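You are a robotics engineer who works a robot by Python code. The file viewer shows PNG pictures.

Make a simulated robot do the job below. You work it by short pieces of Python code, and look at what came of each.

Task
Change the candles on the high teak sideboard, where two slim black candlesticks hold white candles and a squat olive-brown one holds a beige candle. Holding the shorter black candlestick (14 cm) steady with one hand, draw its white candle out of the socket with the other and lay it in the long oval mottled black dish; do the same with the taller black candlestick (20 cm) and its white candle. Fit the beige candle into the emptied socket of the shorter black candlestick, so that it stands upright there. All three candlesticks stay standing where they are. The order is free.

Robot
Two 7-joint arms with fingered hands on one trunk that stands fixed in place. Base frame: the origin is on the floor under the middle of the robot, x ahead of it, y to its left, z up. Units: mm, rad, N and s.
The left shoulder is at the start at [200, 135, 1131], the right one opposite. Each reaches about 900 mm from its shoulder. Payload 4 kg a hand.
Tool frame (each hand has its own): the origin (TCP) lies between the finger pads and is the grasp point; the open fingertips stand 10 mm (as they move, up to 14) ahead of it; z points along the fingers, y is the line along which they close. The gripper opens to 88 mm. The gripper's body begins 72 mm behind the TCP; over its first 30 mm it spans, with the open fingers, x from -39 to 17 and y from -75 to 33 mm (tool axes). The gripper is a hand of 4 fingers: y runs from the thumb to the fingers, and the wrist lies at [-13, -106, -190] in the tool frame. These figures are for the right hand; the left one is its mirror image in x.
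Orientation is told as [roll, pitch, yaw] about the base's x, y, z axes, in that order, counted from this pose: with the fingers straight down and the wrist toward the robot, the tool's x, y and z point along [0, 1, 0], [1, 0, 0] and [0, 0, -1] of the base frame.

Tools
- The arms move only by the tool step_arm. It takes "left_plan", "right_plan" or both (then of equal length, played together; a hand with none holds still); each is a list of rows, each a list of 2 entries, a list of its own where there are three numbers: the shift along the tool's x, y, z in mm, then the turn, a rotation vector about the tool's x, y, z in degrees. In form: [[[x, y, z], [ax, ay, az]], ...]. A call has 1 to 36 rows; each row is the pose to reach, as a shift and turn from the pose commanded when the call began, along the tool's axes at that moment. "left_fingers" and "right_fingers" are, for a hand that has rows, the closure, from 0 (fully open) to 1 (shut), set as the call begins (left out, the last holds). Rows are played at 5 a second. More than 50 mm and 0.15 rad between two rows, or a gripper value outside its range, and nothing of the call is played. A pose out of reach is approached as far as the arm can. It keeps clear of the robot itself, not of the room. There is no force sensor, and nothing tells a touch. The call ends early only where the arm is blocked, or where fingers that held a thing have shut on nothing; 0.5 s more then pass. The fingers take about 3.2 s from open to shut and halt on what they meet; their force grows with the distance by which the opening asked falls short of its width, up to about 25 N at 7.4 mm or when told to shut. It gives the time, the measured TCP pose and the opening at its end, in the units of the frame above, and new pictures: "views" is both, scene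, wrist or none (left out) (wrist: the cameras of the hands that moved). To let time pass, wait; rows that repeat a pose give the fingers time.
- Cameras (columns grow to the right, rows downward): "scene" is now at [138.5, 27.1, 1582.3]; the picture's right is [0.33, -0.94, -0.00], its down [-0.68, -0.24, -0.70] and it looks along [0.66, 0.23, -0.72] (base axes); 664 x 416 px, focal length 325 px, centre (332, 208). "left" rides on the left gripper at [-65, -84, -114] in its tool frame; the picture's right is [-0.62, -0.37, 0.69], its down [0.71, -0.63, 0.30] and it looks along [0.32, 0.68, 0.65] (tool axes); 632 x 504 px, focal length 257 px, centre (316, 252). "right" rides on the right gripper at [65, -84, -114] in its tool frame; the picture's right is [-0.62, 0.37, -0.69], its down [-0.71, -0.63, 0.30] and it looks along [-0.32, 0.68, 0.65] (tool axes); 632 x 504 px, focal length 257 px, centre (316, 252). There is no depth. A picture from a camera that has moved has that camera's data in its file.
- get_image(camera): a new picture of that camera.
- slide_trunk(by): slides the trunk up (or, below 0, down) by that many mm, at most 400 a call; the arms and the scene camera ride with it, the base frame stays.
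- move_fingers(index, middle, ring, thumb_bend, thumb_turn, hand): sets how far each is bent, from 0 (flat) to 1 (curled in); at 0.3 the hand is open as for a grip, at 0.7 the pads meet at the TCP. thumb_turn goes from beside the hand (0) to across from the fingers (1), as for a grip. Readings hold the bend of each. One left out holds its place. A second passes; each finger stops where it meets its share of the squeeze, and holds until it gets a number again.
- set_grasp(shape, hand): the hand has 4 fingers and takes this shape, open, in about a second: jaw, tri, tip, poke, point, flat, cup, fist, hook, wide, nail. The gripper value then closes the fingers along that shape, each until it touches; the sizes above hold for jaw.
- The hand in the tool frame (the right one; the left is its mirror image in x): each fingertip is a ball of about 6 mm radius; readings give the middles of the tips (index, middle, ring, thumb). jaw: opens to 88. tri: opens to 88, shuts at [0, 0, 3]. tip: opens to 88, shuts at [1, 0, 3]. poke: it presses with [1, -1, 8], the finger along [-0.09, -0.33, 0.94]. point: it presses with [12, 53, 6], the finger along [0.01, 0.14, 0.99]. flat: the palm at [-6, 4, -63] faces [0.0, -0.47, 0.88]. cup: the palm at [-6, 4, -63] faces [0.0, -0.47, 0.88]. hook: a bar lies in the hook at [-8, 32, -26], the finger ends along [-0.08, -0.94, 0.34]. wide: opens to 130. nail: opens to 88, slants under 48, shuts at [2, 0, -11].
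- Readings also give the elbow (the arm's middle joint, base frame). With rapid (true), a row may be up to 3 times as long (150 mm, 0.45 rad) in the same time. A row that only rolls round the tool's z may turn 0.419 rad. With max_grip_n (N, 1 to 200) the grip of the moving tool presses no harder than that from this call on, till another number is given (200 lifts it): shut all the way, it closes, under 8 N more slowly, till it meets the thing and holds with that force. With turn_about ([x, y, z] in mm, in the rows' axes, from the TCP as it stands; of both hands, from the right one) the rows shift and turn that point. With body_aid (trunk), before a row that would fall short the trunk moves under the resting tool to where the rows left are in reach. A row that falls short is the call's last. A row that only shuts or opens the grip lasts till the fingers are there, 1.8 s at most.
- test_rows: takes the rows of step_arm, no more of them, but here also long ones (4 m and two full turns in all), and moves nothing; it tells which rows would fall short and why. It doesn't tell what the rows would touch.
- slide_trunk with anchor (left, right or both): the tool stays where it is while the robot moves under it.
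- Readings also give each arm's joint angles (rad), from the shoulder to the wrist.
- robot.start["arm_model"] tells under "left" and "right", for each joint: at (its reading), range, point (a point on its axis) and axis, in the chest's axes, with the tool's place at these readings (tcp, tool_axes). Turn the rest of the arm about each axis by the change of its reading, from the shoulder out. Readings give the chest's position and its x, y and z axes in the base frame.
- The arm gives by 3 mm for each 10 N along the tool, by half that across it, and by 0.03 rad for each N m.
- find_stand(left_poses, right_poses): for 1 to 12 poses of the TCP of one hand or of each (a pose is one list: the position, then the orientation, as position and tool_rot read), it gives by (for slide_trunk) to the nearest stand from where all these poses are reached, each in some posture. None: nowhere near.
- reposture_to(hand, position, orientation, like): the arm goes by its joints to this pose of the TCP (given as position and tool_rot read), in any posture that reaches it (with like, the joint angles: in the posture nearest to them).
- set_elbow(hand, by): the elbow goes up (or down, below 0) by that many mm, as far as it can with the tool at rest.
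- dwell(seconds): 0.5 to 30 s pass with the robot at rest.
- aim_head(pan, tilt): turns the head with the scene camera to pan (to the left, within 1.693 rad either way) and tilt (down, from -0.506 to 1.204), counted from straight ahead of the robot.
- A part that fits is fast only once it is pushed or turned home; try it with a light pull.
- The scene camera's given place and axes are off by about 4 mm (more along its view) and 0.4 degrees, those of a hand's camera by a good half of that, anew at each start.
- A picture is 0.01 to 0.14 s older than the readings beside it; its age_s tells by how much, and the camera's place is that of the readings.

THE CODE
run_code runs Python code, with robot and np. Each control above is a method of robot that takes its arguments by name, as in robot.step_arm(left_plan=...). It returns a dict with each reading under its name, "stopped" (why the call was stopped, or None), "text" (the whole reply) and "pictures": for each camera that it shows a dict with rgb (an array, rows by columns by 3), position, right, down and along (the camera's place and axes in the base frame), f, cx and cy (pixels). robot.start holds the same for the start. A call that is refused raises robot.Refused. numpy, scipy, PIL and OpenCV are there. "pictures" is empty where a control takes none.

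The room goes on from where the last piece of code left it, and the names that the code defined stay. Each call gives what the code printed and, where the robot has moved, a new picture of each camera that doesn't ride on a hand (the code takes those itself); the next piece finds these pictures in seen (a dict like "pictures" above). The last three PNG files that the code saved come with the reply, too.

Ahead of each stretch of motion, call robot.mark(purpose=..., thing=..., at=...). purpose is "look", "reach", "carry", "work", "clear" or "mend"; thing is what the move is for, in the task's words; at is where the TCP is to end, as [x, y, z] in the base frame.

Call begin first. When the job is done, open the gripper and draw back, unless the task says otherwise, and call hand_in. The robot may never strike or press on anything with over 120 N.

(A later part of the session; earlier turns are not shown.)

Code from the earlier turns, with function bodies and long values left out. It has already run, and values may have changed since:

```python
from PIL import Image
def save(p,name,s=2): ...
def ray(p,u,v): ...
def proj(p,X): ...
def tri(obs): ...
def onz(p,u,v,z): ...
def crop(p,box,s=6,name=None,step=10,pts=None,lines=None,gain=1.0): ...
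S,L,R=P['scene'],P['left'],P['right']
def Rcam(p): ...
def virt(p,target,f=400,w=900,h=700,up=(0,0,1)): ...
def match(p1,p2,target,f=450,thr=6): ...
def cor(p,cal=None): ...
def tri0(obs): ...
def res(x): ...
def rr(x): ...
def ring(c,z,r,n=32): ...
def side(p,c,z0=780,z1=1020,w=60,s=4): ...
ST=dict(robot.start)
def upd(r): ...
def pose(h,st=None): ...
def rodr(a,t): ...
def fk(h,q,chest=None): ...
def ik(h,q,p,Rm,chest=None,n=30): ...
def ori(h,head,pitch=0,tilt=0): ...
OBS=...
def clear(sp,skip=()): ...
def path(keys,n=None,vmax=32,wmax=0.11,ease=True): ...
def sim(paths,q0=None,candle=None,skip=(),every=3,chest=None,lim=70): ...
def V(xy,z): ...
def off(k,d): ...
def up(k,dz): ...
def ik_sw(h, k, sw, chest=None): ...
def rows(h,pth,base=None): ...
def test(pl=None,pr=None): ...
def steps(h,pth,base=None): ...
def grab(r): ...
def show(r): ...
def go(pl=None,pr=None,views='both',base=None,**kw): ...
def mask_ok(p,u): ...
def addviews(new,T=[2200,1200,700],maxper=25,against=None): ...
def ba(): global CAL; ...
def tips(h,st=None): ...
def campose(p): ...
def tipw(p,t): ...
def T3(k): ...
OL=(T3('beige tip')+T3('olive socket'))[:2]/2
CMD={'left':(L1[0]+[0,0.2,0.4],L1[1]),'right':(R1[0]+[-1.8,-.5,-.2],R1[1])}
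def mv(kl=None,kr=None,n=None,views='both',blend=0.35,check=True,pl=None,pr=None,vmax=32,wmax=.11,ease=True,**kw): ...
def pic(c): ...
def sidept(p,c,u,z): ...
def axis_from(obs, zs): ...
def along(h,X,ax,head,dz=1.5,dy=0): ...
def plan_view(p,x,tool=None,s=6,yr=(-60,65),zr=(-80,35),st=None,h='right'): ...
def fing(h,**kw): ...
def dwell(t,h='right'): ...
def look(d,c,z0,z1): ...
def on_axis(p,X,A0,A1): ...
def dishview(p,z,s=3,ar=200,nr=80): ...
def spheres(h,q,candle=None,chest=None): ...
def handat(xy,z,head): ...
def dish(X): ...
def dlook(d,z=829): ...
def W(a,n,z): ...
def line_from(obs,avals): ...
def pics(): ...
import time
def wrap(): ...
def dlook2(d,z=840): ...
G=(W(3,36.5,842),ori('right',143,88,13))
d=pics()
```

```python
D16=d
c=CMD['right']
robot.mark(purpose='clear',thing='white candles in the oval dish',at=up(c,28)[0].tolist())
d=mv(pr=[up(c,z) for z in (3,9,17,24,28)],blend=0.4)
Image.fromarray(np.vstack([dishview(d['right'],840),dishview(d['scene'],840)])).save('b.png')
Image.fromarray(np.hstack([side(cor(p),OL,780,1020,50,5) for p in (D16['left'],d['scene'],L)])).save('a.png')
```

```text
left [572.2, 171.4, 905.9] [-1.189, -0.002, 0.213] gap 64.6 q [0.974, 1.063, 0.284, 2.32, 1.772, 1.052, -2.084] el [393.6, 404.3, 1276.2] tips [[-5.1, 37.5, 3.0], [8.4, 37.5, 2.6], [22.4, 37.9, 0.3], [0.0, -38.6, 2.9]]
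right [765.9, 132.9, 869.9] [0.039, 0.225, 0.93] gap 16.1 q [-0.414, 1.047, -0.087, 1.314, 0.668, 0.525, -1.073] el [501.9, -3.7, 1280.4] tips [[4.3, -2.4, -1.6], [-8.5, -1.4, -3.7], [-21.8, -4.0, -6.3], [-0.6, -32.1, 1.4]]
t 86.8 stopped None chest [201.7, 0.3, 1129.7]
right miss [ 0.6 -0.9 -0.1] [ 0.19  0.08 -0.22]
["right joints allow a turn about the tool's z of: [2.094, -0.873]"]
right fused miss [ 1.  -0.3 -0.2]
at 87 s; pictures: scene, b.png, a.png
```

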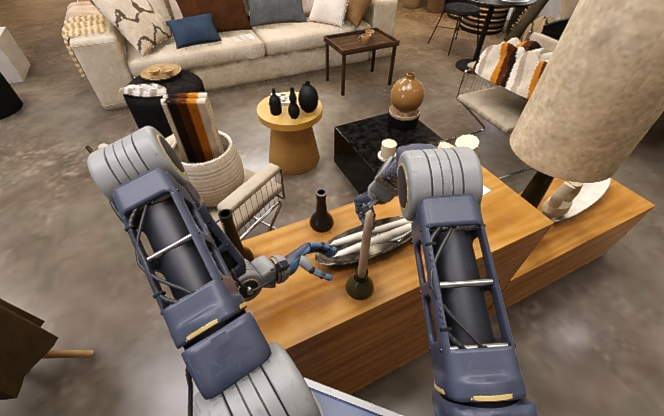

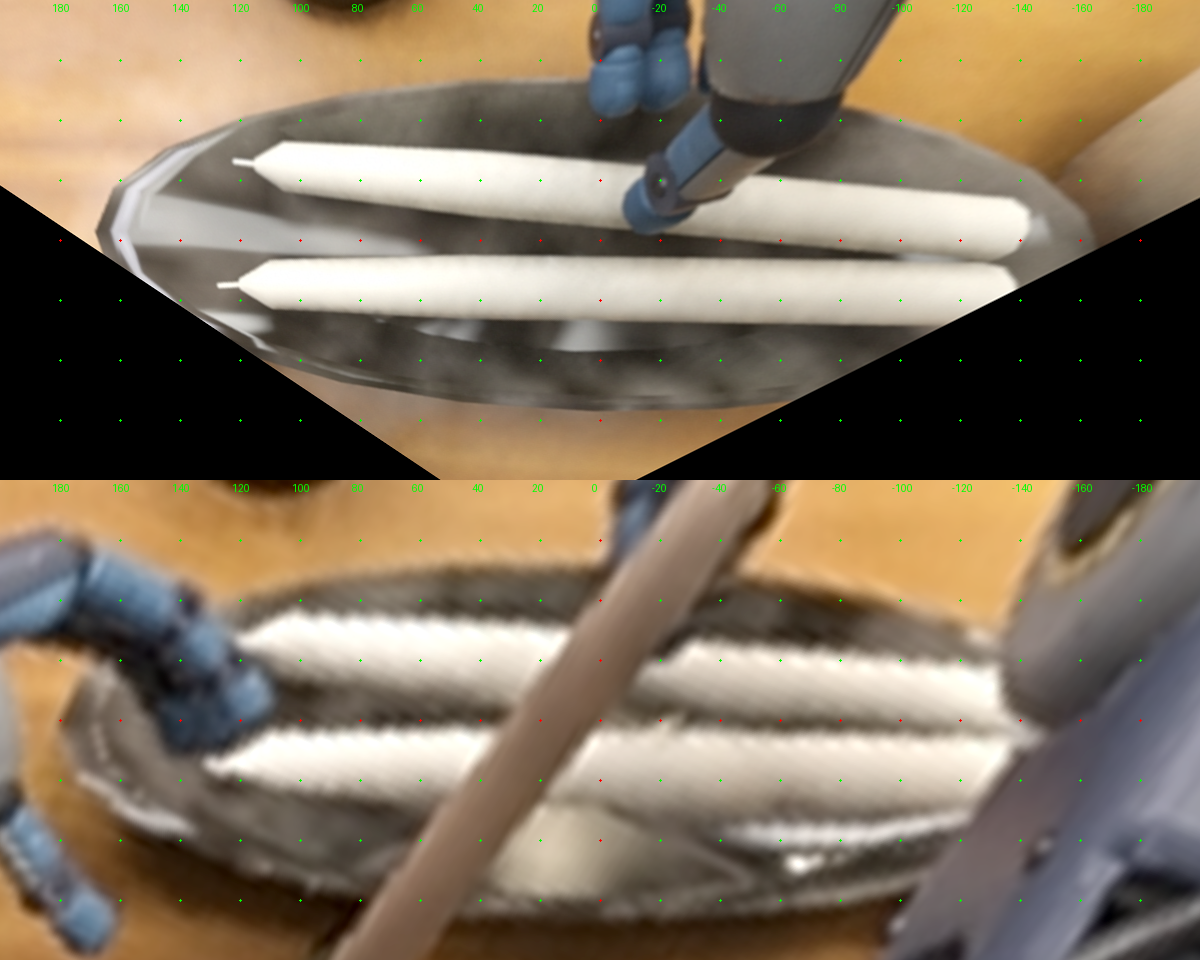

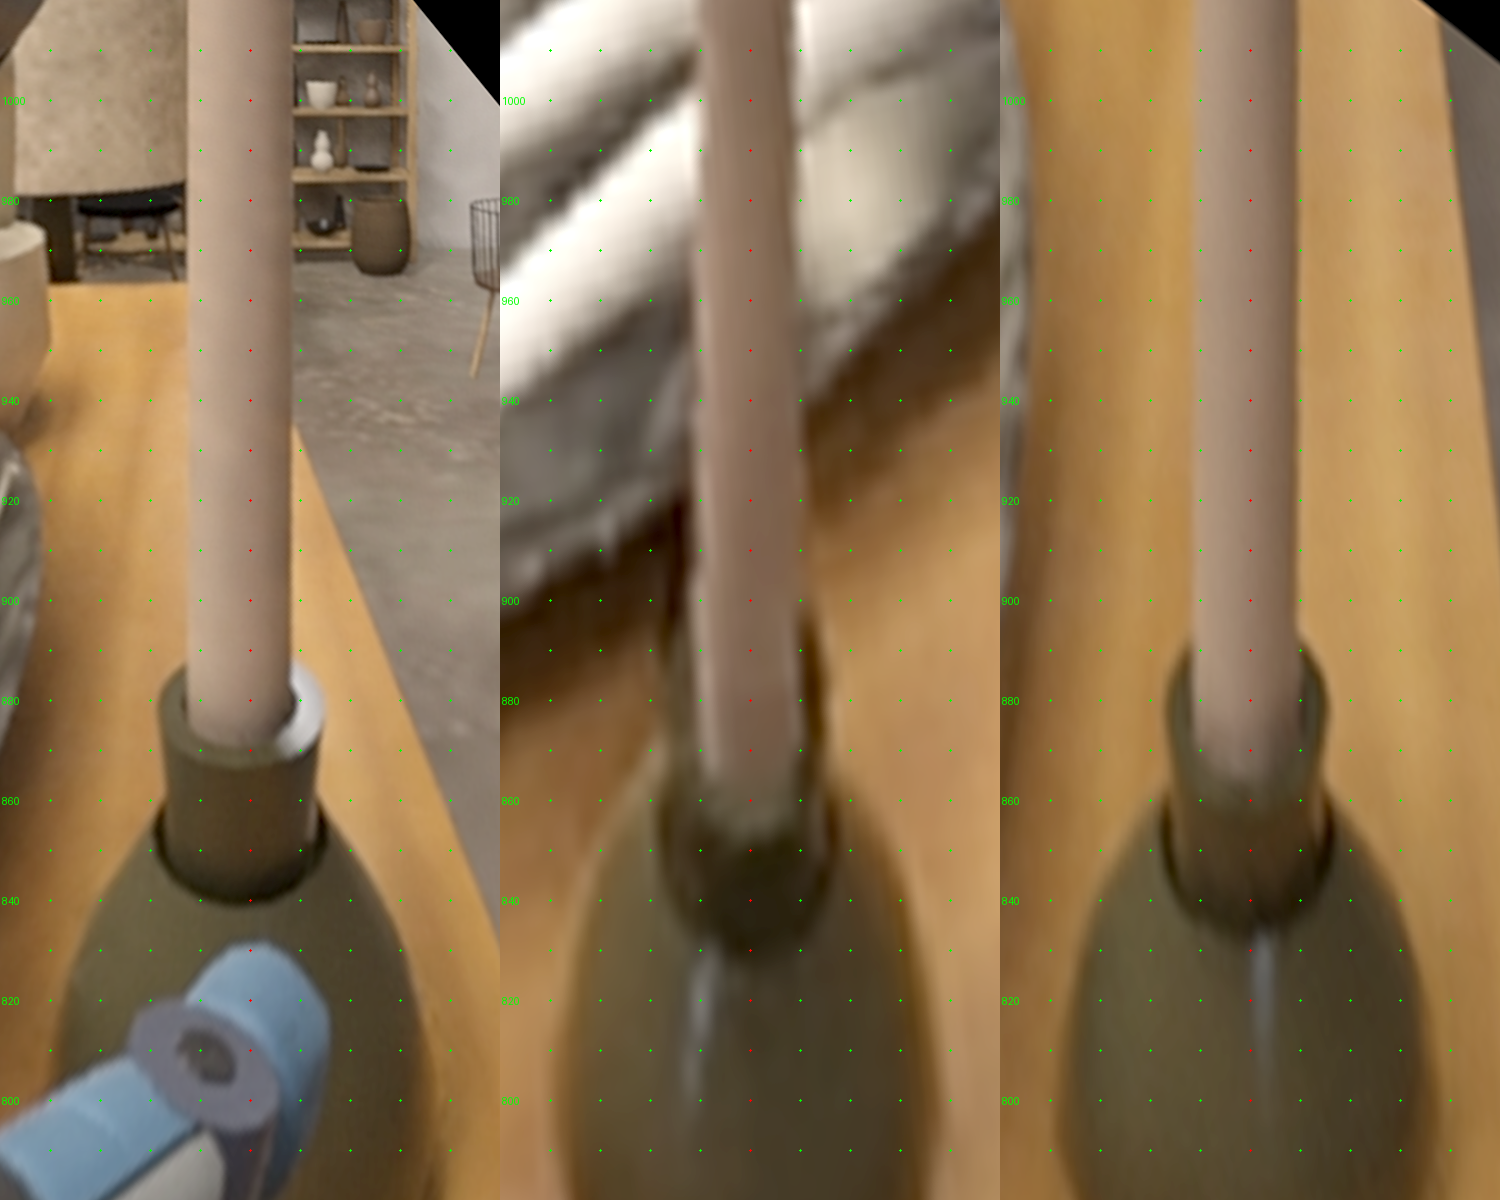

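```python
OL=np.array([592.,94.8])
for k in OBS:
    if k[:5] in('olive','beige'): OBS[k]=(OL,*OBS[k][1:])
GP=np.array([0,5,-50.])
Lo=off((V(OL,868),ori('left',-80,20)),[0,0.5,1.5]);Ro=handat(OL,985,110)
kl=[up(off(Lo,[0,0,-35]),2),Lo]
kr=[(np.array([752,62,925.]),ori('right',133,58,7)),(np.array([665,20,972.]),ori('right',118,18)),off(Ro,[-2,1,-62]),Ro]
n=21
pl=path([CMD['left']]+kl,n);pr=path([CMD['right']]+kr,n);print(steps('right',pr,CMD['right']))
q=sim({'left':pl,'right':pr},every=5)
print([clear(spheres('right',ik('right',q['right'],*p)[0]))['beige'] for p in pr])
print(robot.test_rows(left_plan=rows('left',pl,CMD['left']),right_plan=rows('right',pr,CMD['right']))['text'])
```

```text
(np.float64(33.94598212142815), 0.1339934249968605)
0 l [574. 171. 905.] q [ 0.97  1.06  0.29  2.31  1.77  1.05 -2.08] el [ 397.  403. 1274.] err 0 dq 0.01
0 r [766. 129. 873.] q [-0.39  1.04 -0.07  1.31  0.68  0.55 -1.08] el [ 507.  -11. 1279.] err 0 dq 0.02
5 l [580. 152. 894.] q [ 0.94  1.12  0.31  2.29  1.8   1.05 -2.1 ] el [ 411.  402. 1257.] err 0 dq 0.01
5 r [754.  67. 920.] q [-0.06  1.01  0.11  1.35  0.86  0.83 -1.14] el [ 524. -113. 1291.] err 0 dq 0.06
10 l [586. 131. 884.] q [ 0.9   1.16  0.33  2.28  1.84  1.05 -2.15] el [ 425.  398. 1240.] err 0 dq 0.01
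10 r [712.  30. 955.] q [ 0.23  0.99  0.27  1.58  1.13  0.98 -1.23] el [ 516. -199. 1297.] err 0 dq 0.07
15 l [590. 110. 874.] q [ 0.86  1.21  0.35  2.28  1.91  1.05 -2.21] el [ 439.  391. 1225.] err 0 dq 0.01
15 r [627.  43. 979.] q [ 0.48  1.06  0.46  2.01  1.52  1.09 -1.51] el [ 502. -273. 1276.] err 0 dq 0.11
20 l [593.  93. 867.] q [ 0.83  1.24  0.36  2.28  1.96  1.06 -2.26] el [ 449.  385. 1215.] err 0 dq 0.00
20 r [570. 140. 985.] q [ 0.38  1.16  0.6   2.2   1.87  1.07 -1.84] el [ 526. -242. 1247.] err 0 dq 0.02
  clear {('left', 'dish3'): (20, 'fing', 19), ('left', 'dish4'): (10, 'fing', 13), ('right', 'shortb'): (68, 'fing', 0), ('right', 'beige'): (-11, 'hand', 20), ('right', 'dish1'): (40, 'fing', 0), ('right', 'dish2'): (25, 'fing', 0), ('right', 'dish3'): (48, 'fing', 0), ('right', 'top'): (54, 'fing', 0), 'self': (28, 'cam', 'fing', 20), ('left', 'beige'): (26, 'fing', 20), ('left', 'olive'): (22, 'fing', 20), ('left', 'oliveb'): (12, 'fing', 19), ('right', 'vase'): (53, 'hand', 5), ('right', 'dish0'): (67, 'fing', 4), ('left', 'top'): (39, 'fing', 19), ('left', 'dish2'): (52, 'fing', 20), ('right', 'olive'): (67, 'hand', 20)}
[(39, 'fore'), (57, 'fore'), (68, 'cam'), (79, 'cam'), (92, 'cam'), (105, 'cam'), (118, 'cam'), (120, 'fing'), (116, 'fing'), (110, 'fing'), (104, 'fing'), (98, 'fing'), (91, 'fing'), (84, 'fing'), (73, 'fing'), (52, 'fing'), (38, 'fing'), (25, 'fing'), (14, 'hand'), (-4, 'hand'), (-11, 'hand')]
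every row is in reach
left fingertips at the last pose, as now bent (base frame): [[630.0, 96.0, 871.0], [630.0, 100.0, 858.0], [629.0, 108.0, 846.0], [554.0, 84.0, 866.0]]
right fingertips at the last pose, as now bent (base frame): [[569.0, 137.0, 989.0], [570.0, 135.0, 977.0], [570.0, 131.0, 963.0], [539.0, 130.0, 985.0]]
at 87 s; pictures: scene
```

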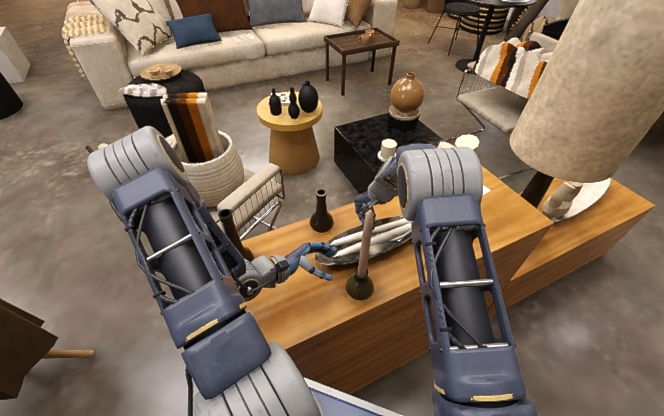

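```python
robot.mark(purpose='reach',thing='beige candle in the olive-brown candlestick',at=Ro[0].tolist())
d=mv(pl=pl,pr=pr,left_fingers=0.28,right_fingers=0.33)
look(d,OL,790,1130)
```

```text
left [591.4, 93.3, 867.5] [-1.224, -0.002, 0.169] gap 64.6 q [0.833, 1.241, 0.365, 2.286, 1.955, 1.058, -2.257] el [445.4, 387.5, 1215.8] tips [[-5.1, 37.5, 3.0], [8.4, 37.5, 2.6], [22.4, 37.9, 0.3], [0.0, -38.6, 2.9]]
right [571.1, 138.6, 985.5] [1.564, -0.001, 0.347] gap 56.9 q [0.372, 1.145, 0.595, 2.21, 1.874, 1.079, -1.845] el [525.7, -240.0, 1251.6] tips [[4.6, 34.2, 2.7], [-9.0, 35.0, 4.5], [-23.1, 37.1, 0.4], [0.7, -35.6, 1.4]]
t 91.5 stopped None chest [202.2, 1.3, 1129.7]
left miss [-1.3 -0.2  0. ] [-0.11 -0.14 -0.32]
right miss [ 0.9 -1.5  0.5] [-0.35 -0.19 -0.12]
["left joints allow a turn about the tool's z of: [3.316, -4.014]", "right joints allow a turn about the tool's z of: [4.014, -3.142]"]
left fused miss [-1.2 -0.2 -0.5]
right fused miss [ 0.5 -0.5  0.5]
at 91 s; pictures: scene, a.png, b.png, c.png
```

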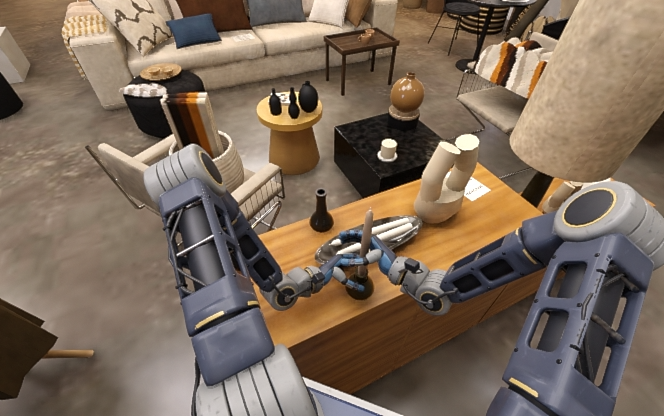

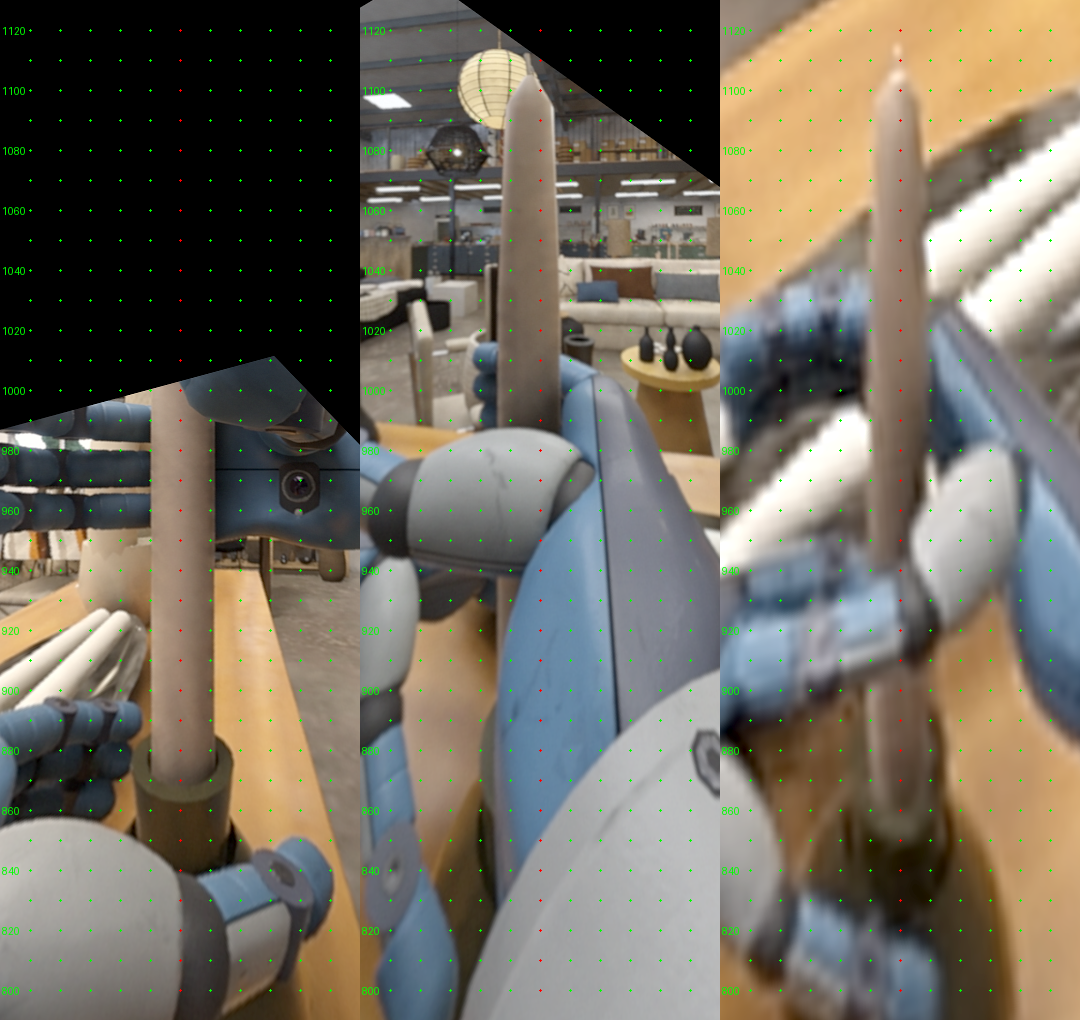

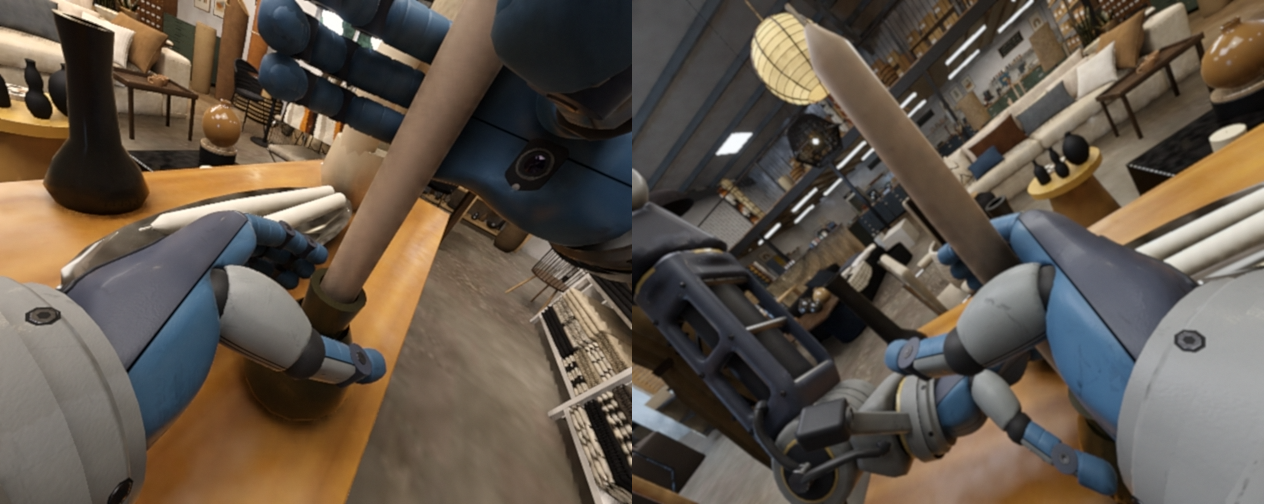

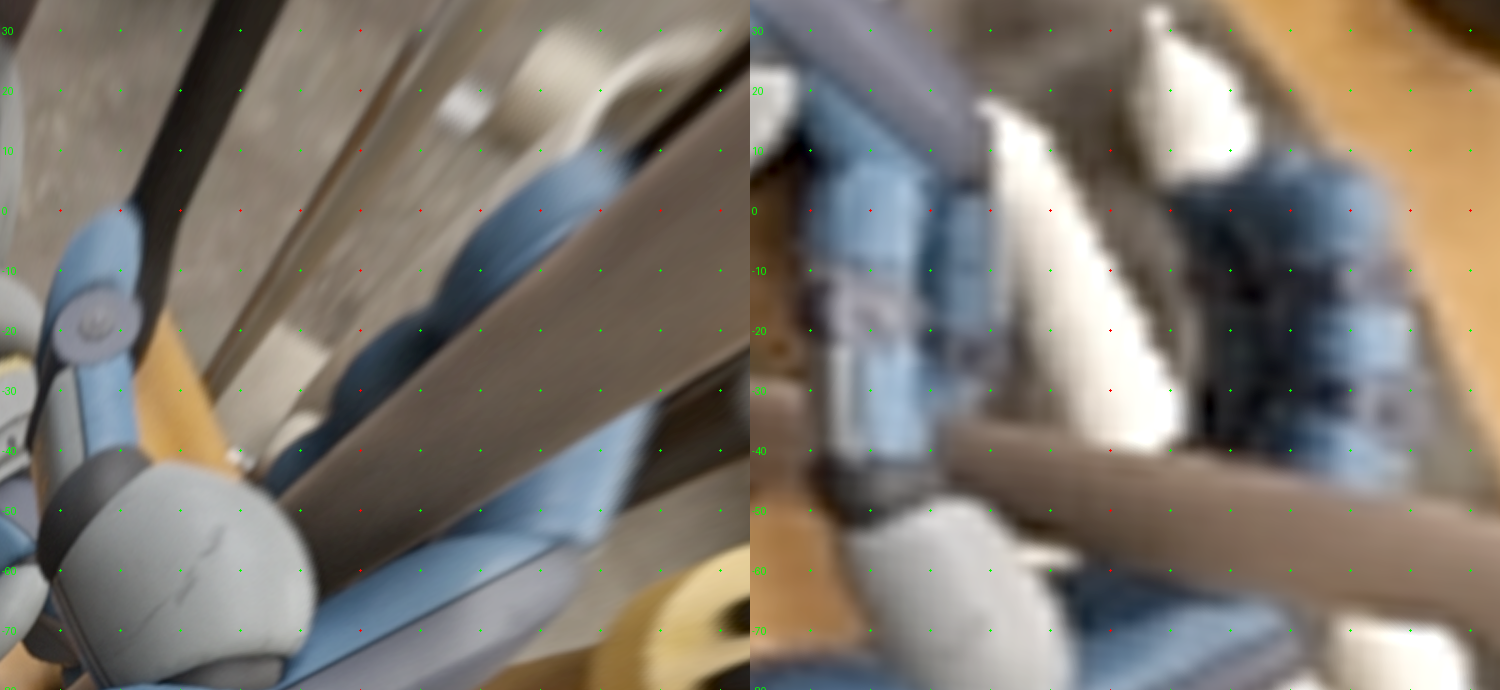

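```python
D17=d
robot.mark(purpose='reach',thing='olive-brown candlestick (hold it steady)',at=CMD['left'][0].tolist())
fing('left',index=0.66,middle=0.66,thumb_bend=0.66)
d=pics();look(d,OL,790,1130)
```

```text
92.5 None [0.49, 0.5, 0.41, 0.66, 1.0] 25.8 [[-5.3, 28.2, 5.0], [9.8, 27.1, 4.8], [22.4, 37.9, 0.3], [-2.8, -13.0, 3.8]] [591.3, 93.5, 867.4]
at 93 s; pictures: scene, a.png, b.png, c.png
```

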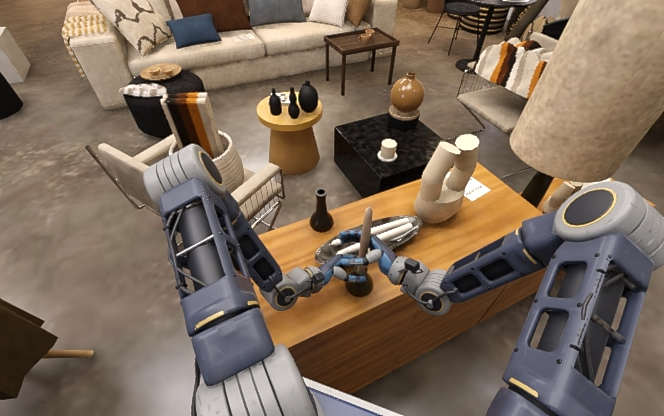

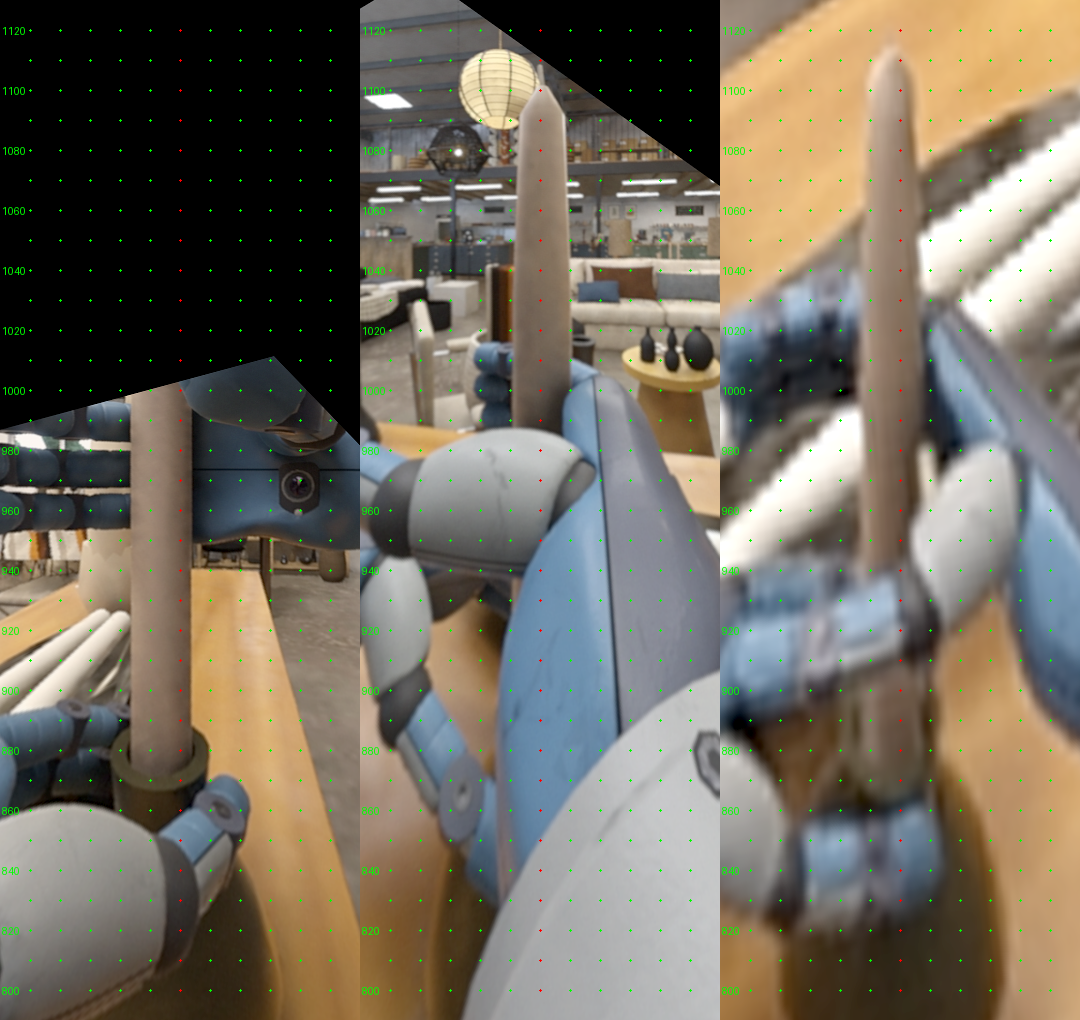

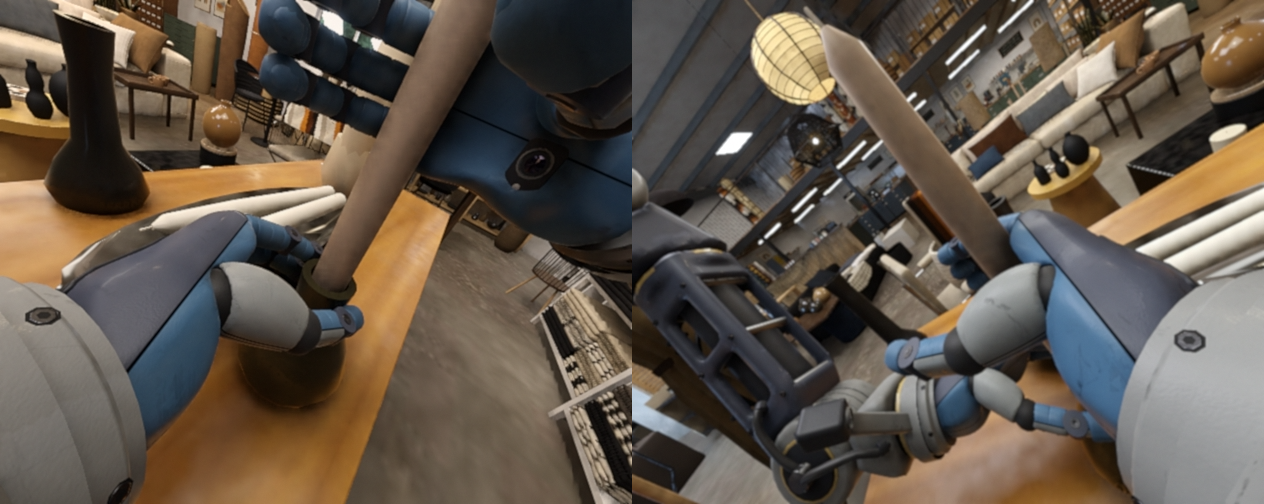

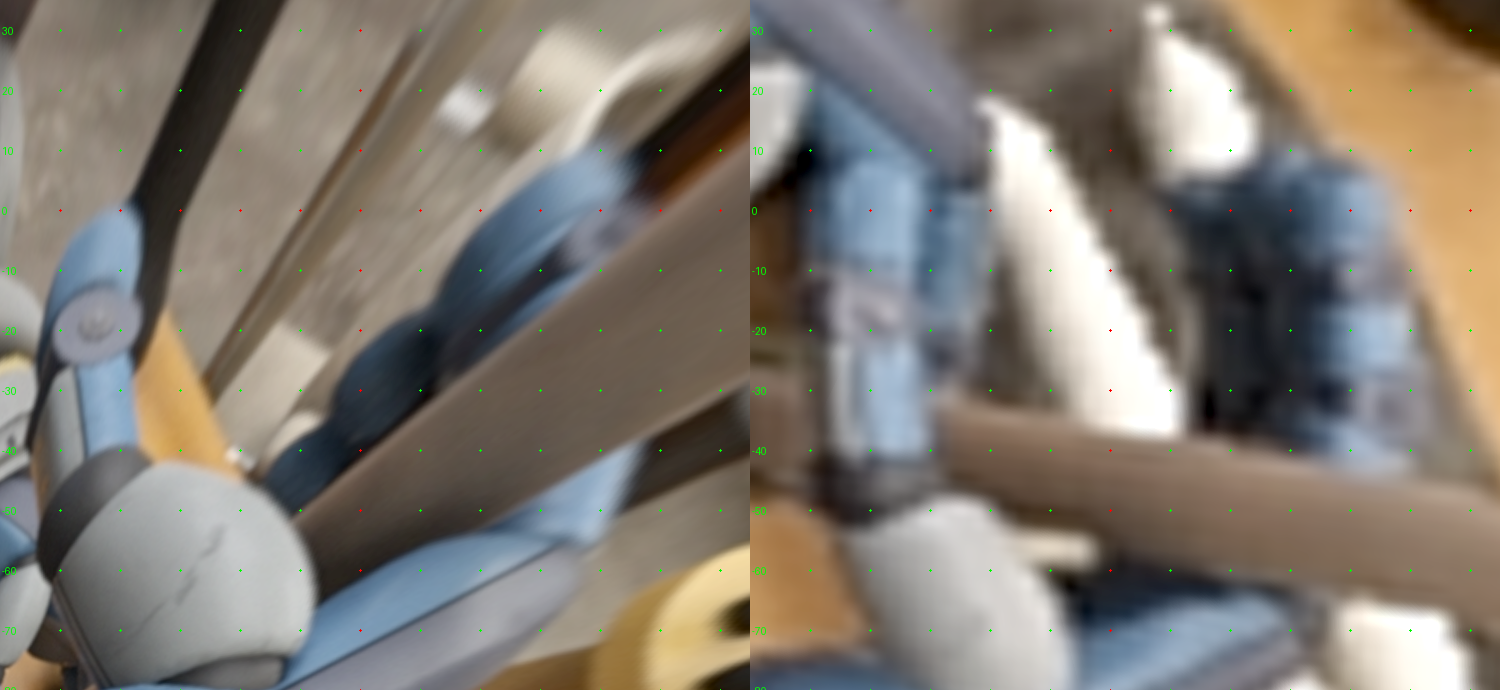

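```python
robot.mark(purpose='reach',thing='beige candle',at=CMD['right'][0].tolist())
seq=[pic('left')]
fing('right',index=1.0,middle=1.0,ring=1.0);seq.append(pic('left'))
for i in range(6):
    dwell(0.6);seq.append(pic('left'))
    if min(ST['right_bend'][:3])>=0.96: break
print(ST['left_finger_gap'],ST['left_fingertips'],ST['left_position'])
d=pics();look(d,OL,790,1130)
Image.fromarray(np.hstack([side(cor(p),OL,780,1010,35,3) for p in seq])).save('c.png')
```

```text
93.8 None [0.74, 0.74, 0.73, 0.49, 0.99] 23.2 [[5.5, 0.8, -3.8], [-8.9, 4.4, -6.8], [-23.2, 2.8, -8.3], [0.7, -35.6, 1.4]] [571.2, 138.4, 985.5]
94.4 [0.83, 0.83, 0.81, 0.5, 1.0] 15.1 [[3.5, -12.9, -16.1], [-8.0, -10.4, -21.6], [-20.4, -10.6, -20.4], [0.7, -35.6, 1.4]] [571.2, 138.4, 985.5]
95.0 [0.86, 0.91, 0.89, 0.37, 1.0] 18.4 [[2.8, -15.5, -23.2], [-7.7, -16.4, -34.1], [-18.6, -18.5, -33.8], [0.7, -35.6, 1.4]] [571.2, 138.4, 985.5]
95.6 [0.89, 0.95, 0.93, 0.39, 1.0] 23.9 [[2.7, -14.7, -30.6], [-7.5, -13.2, -39.5], [-19.0, -18.2, -41.3], [0.7, -35.6, 1.4]] [571.2, 138.4, 985.5]
96.2 [0.92, 0.98, 0.96, 0.39, 1.0] 30.1 [[3.0, -13.1, -35.6], [-8.4, -8.9, -46.5], [-20.4, -13.9, -46.0], [0.7, -35.6, 1.4]] [571.2, 138.4, 985.5]
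96.8 [0.95, 0.99, 0.98, 0.39, 1.0] 36.3 [[3.8, -11.9, -41.7], [-8.8, -5.3, -46.7], [-19.9, -10.0, -50.4], [0.7, -35.6, 1.4]] [571.1, 138.5, 985.6]
97.4 [0.98, 1.0, 1.0, 0.36, 1.0] 40.9 [[4.5, -7.8, -45.6], [-8.3, -5.7, -47.9], [-20.3, -10.6, -52.1], [0.1, -37.2, 2.3]] [570.9, 138.7, 985.8]
25.3 [[-5.3, 28.2, 5.0], [9.4, 27.9, 6.0], [22.4, 37.9, 0.3], [-2.3, -11.9, 3.0]] [591.4, 93.5, 867.7]
at 97 s; pictures: scene, a.png, b.png, c.png
```

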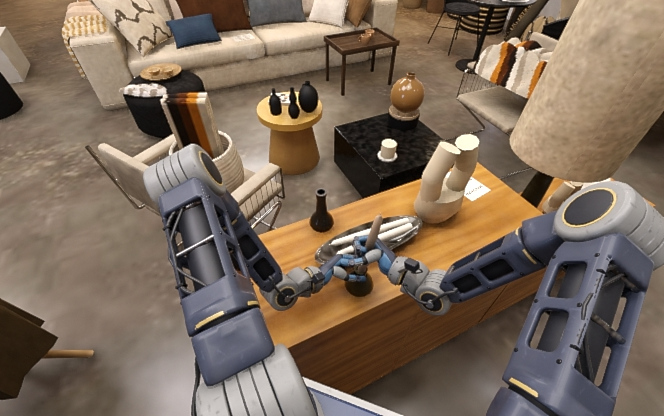

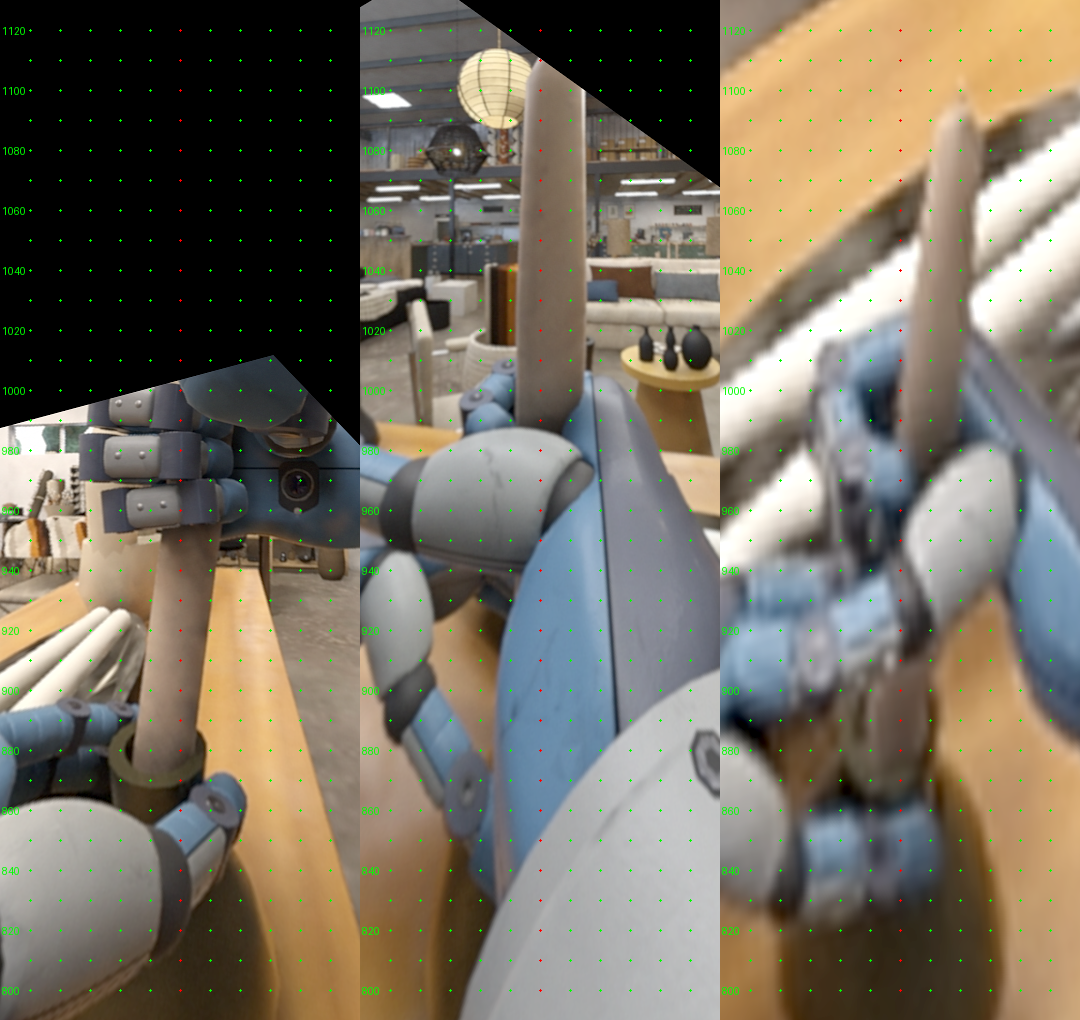

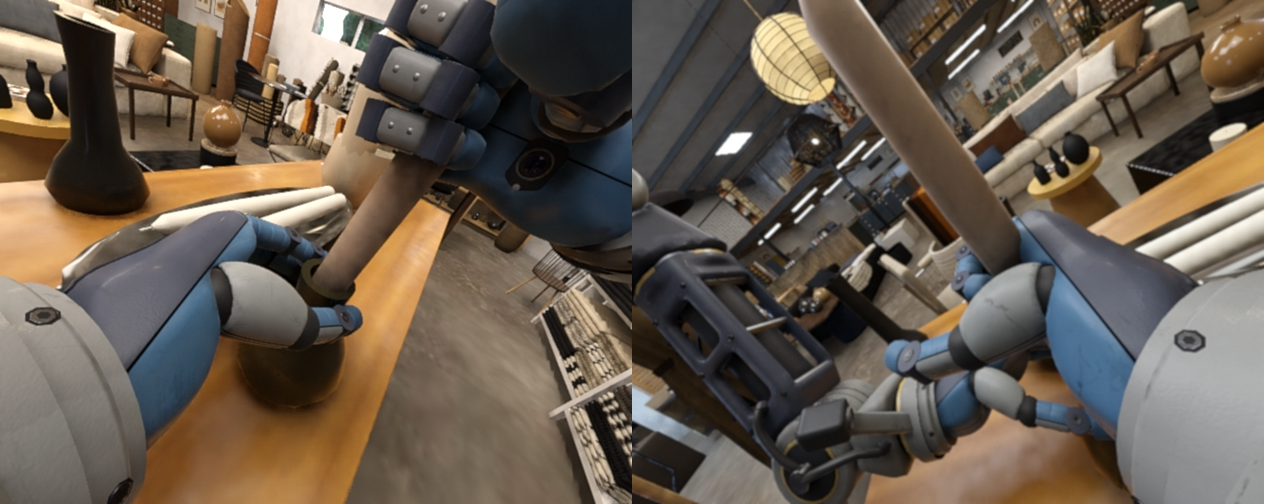

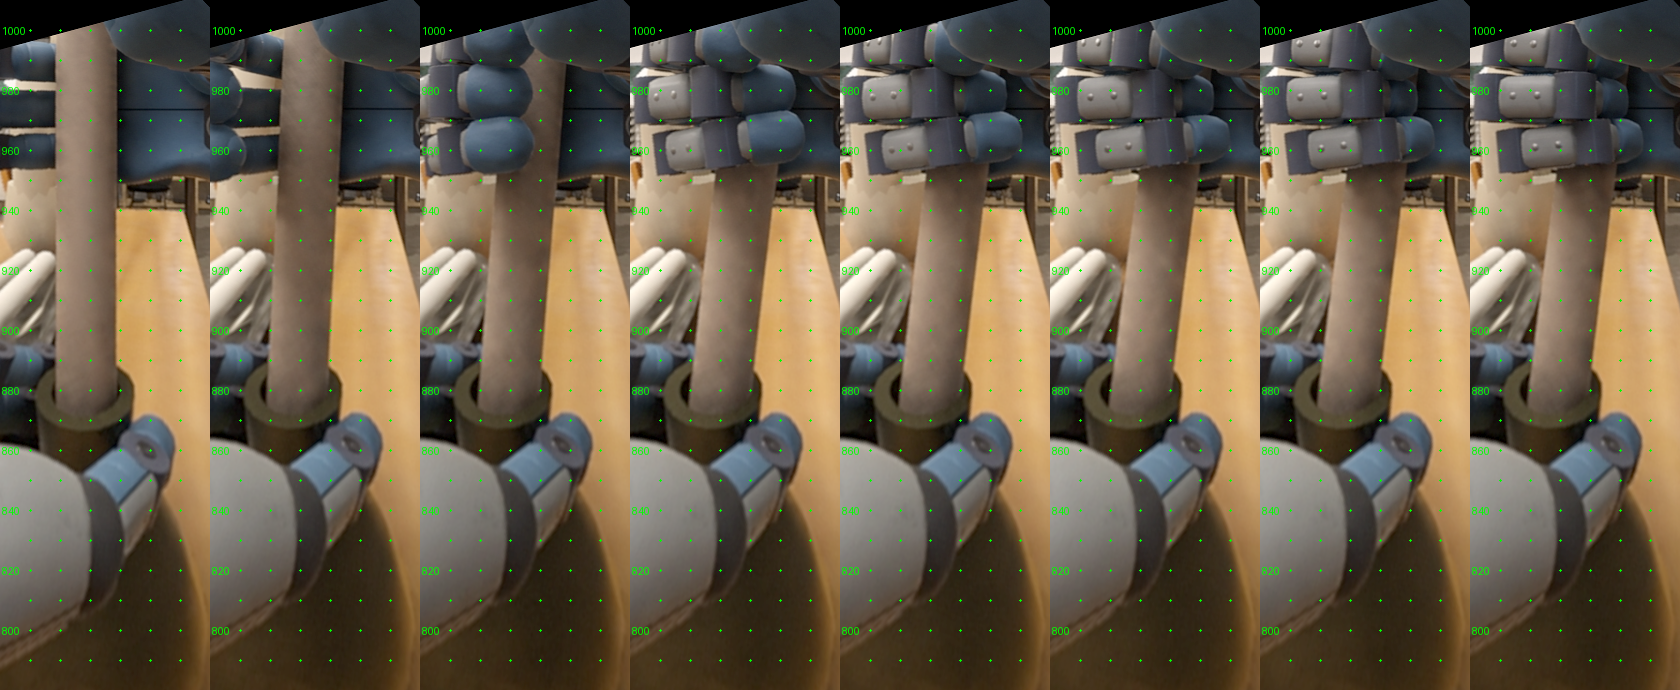

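```python
c=CMD['right']
robot.mark(purpose='work',thing='beige candle (draw it out of the olive-brown candlestick)',at=up(c,48)[0].tolist())
d=mv(pr=[up(c,z) for z in (1,3,6,11,18,27,37,44,48)],blend=0.3);d['left']=pic('left')
print(ST['right_bend']);look(d,OL,830,1170)
```

```text
left [591.4, 93.4, 867.7] [-1.226, -0.002, 0.171] gap 25.2 q [0.833, 1.241, 0.365, 2.286, 1.957, 1.058, -2.26] el [448.2, 386.6, 1211.8] tips [[-5.3, 28.2, 5.0], [9.4, 27.9, 6.0], [22.4, 37.9, 0.3], [-2.3, -11.9, 3.0]]
right [569.1, 138.5, 1033.4] [1.564, 0.002, 0.349] gap 44.2 q [0.401, 1.007, 0.649, 2.272, 1.915, 1.063, -1.773] el [503.2, -241.2, 1300.1] tips [[4.1, -5.1, -48.3], [-8.4, -5.6, -47.7], [-19.3, -7.9, -51.2], [0.0, -36.0, 2.2]]
t 99.6 stopped None chest [202.2, 1.3, 1129.7]
right miss [-1.3 -1.4  0.2] [-0.29  0.01  0.01]
["right joints allow a turn about the tool's z of: [4.014, -3.316]"]
right fused miss [-0.6 -1.  -0. ]
[0.99, 1.0, 0.99, 0.36, 1.0]
at 100 s; pictures: scene, a.png, b.png, c.png
```

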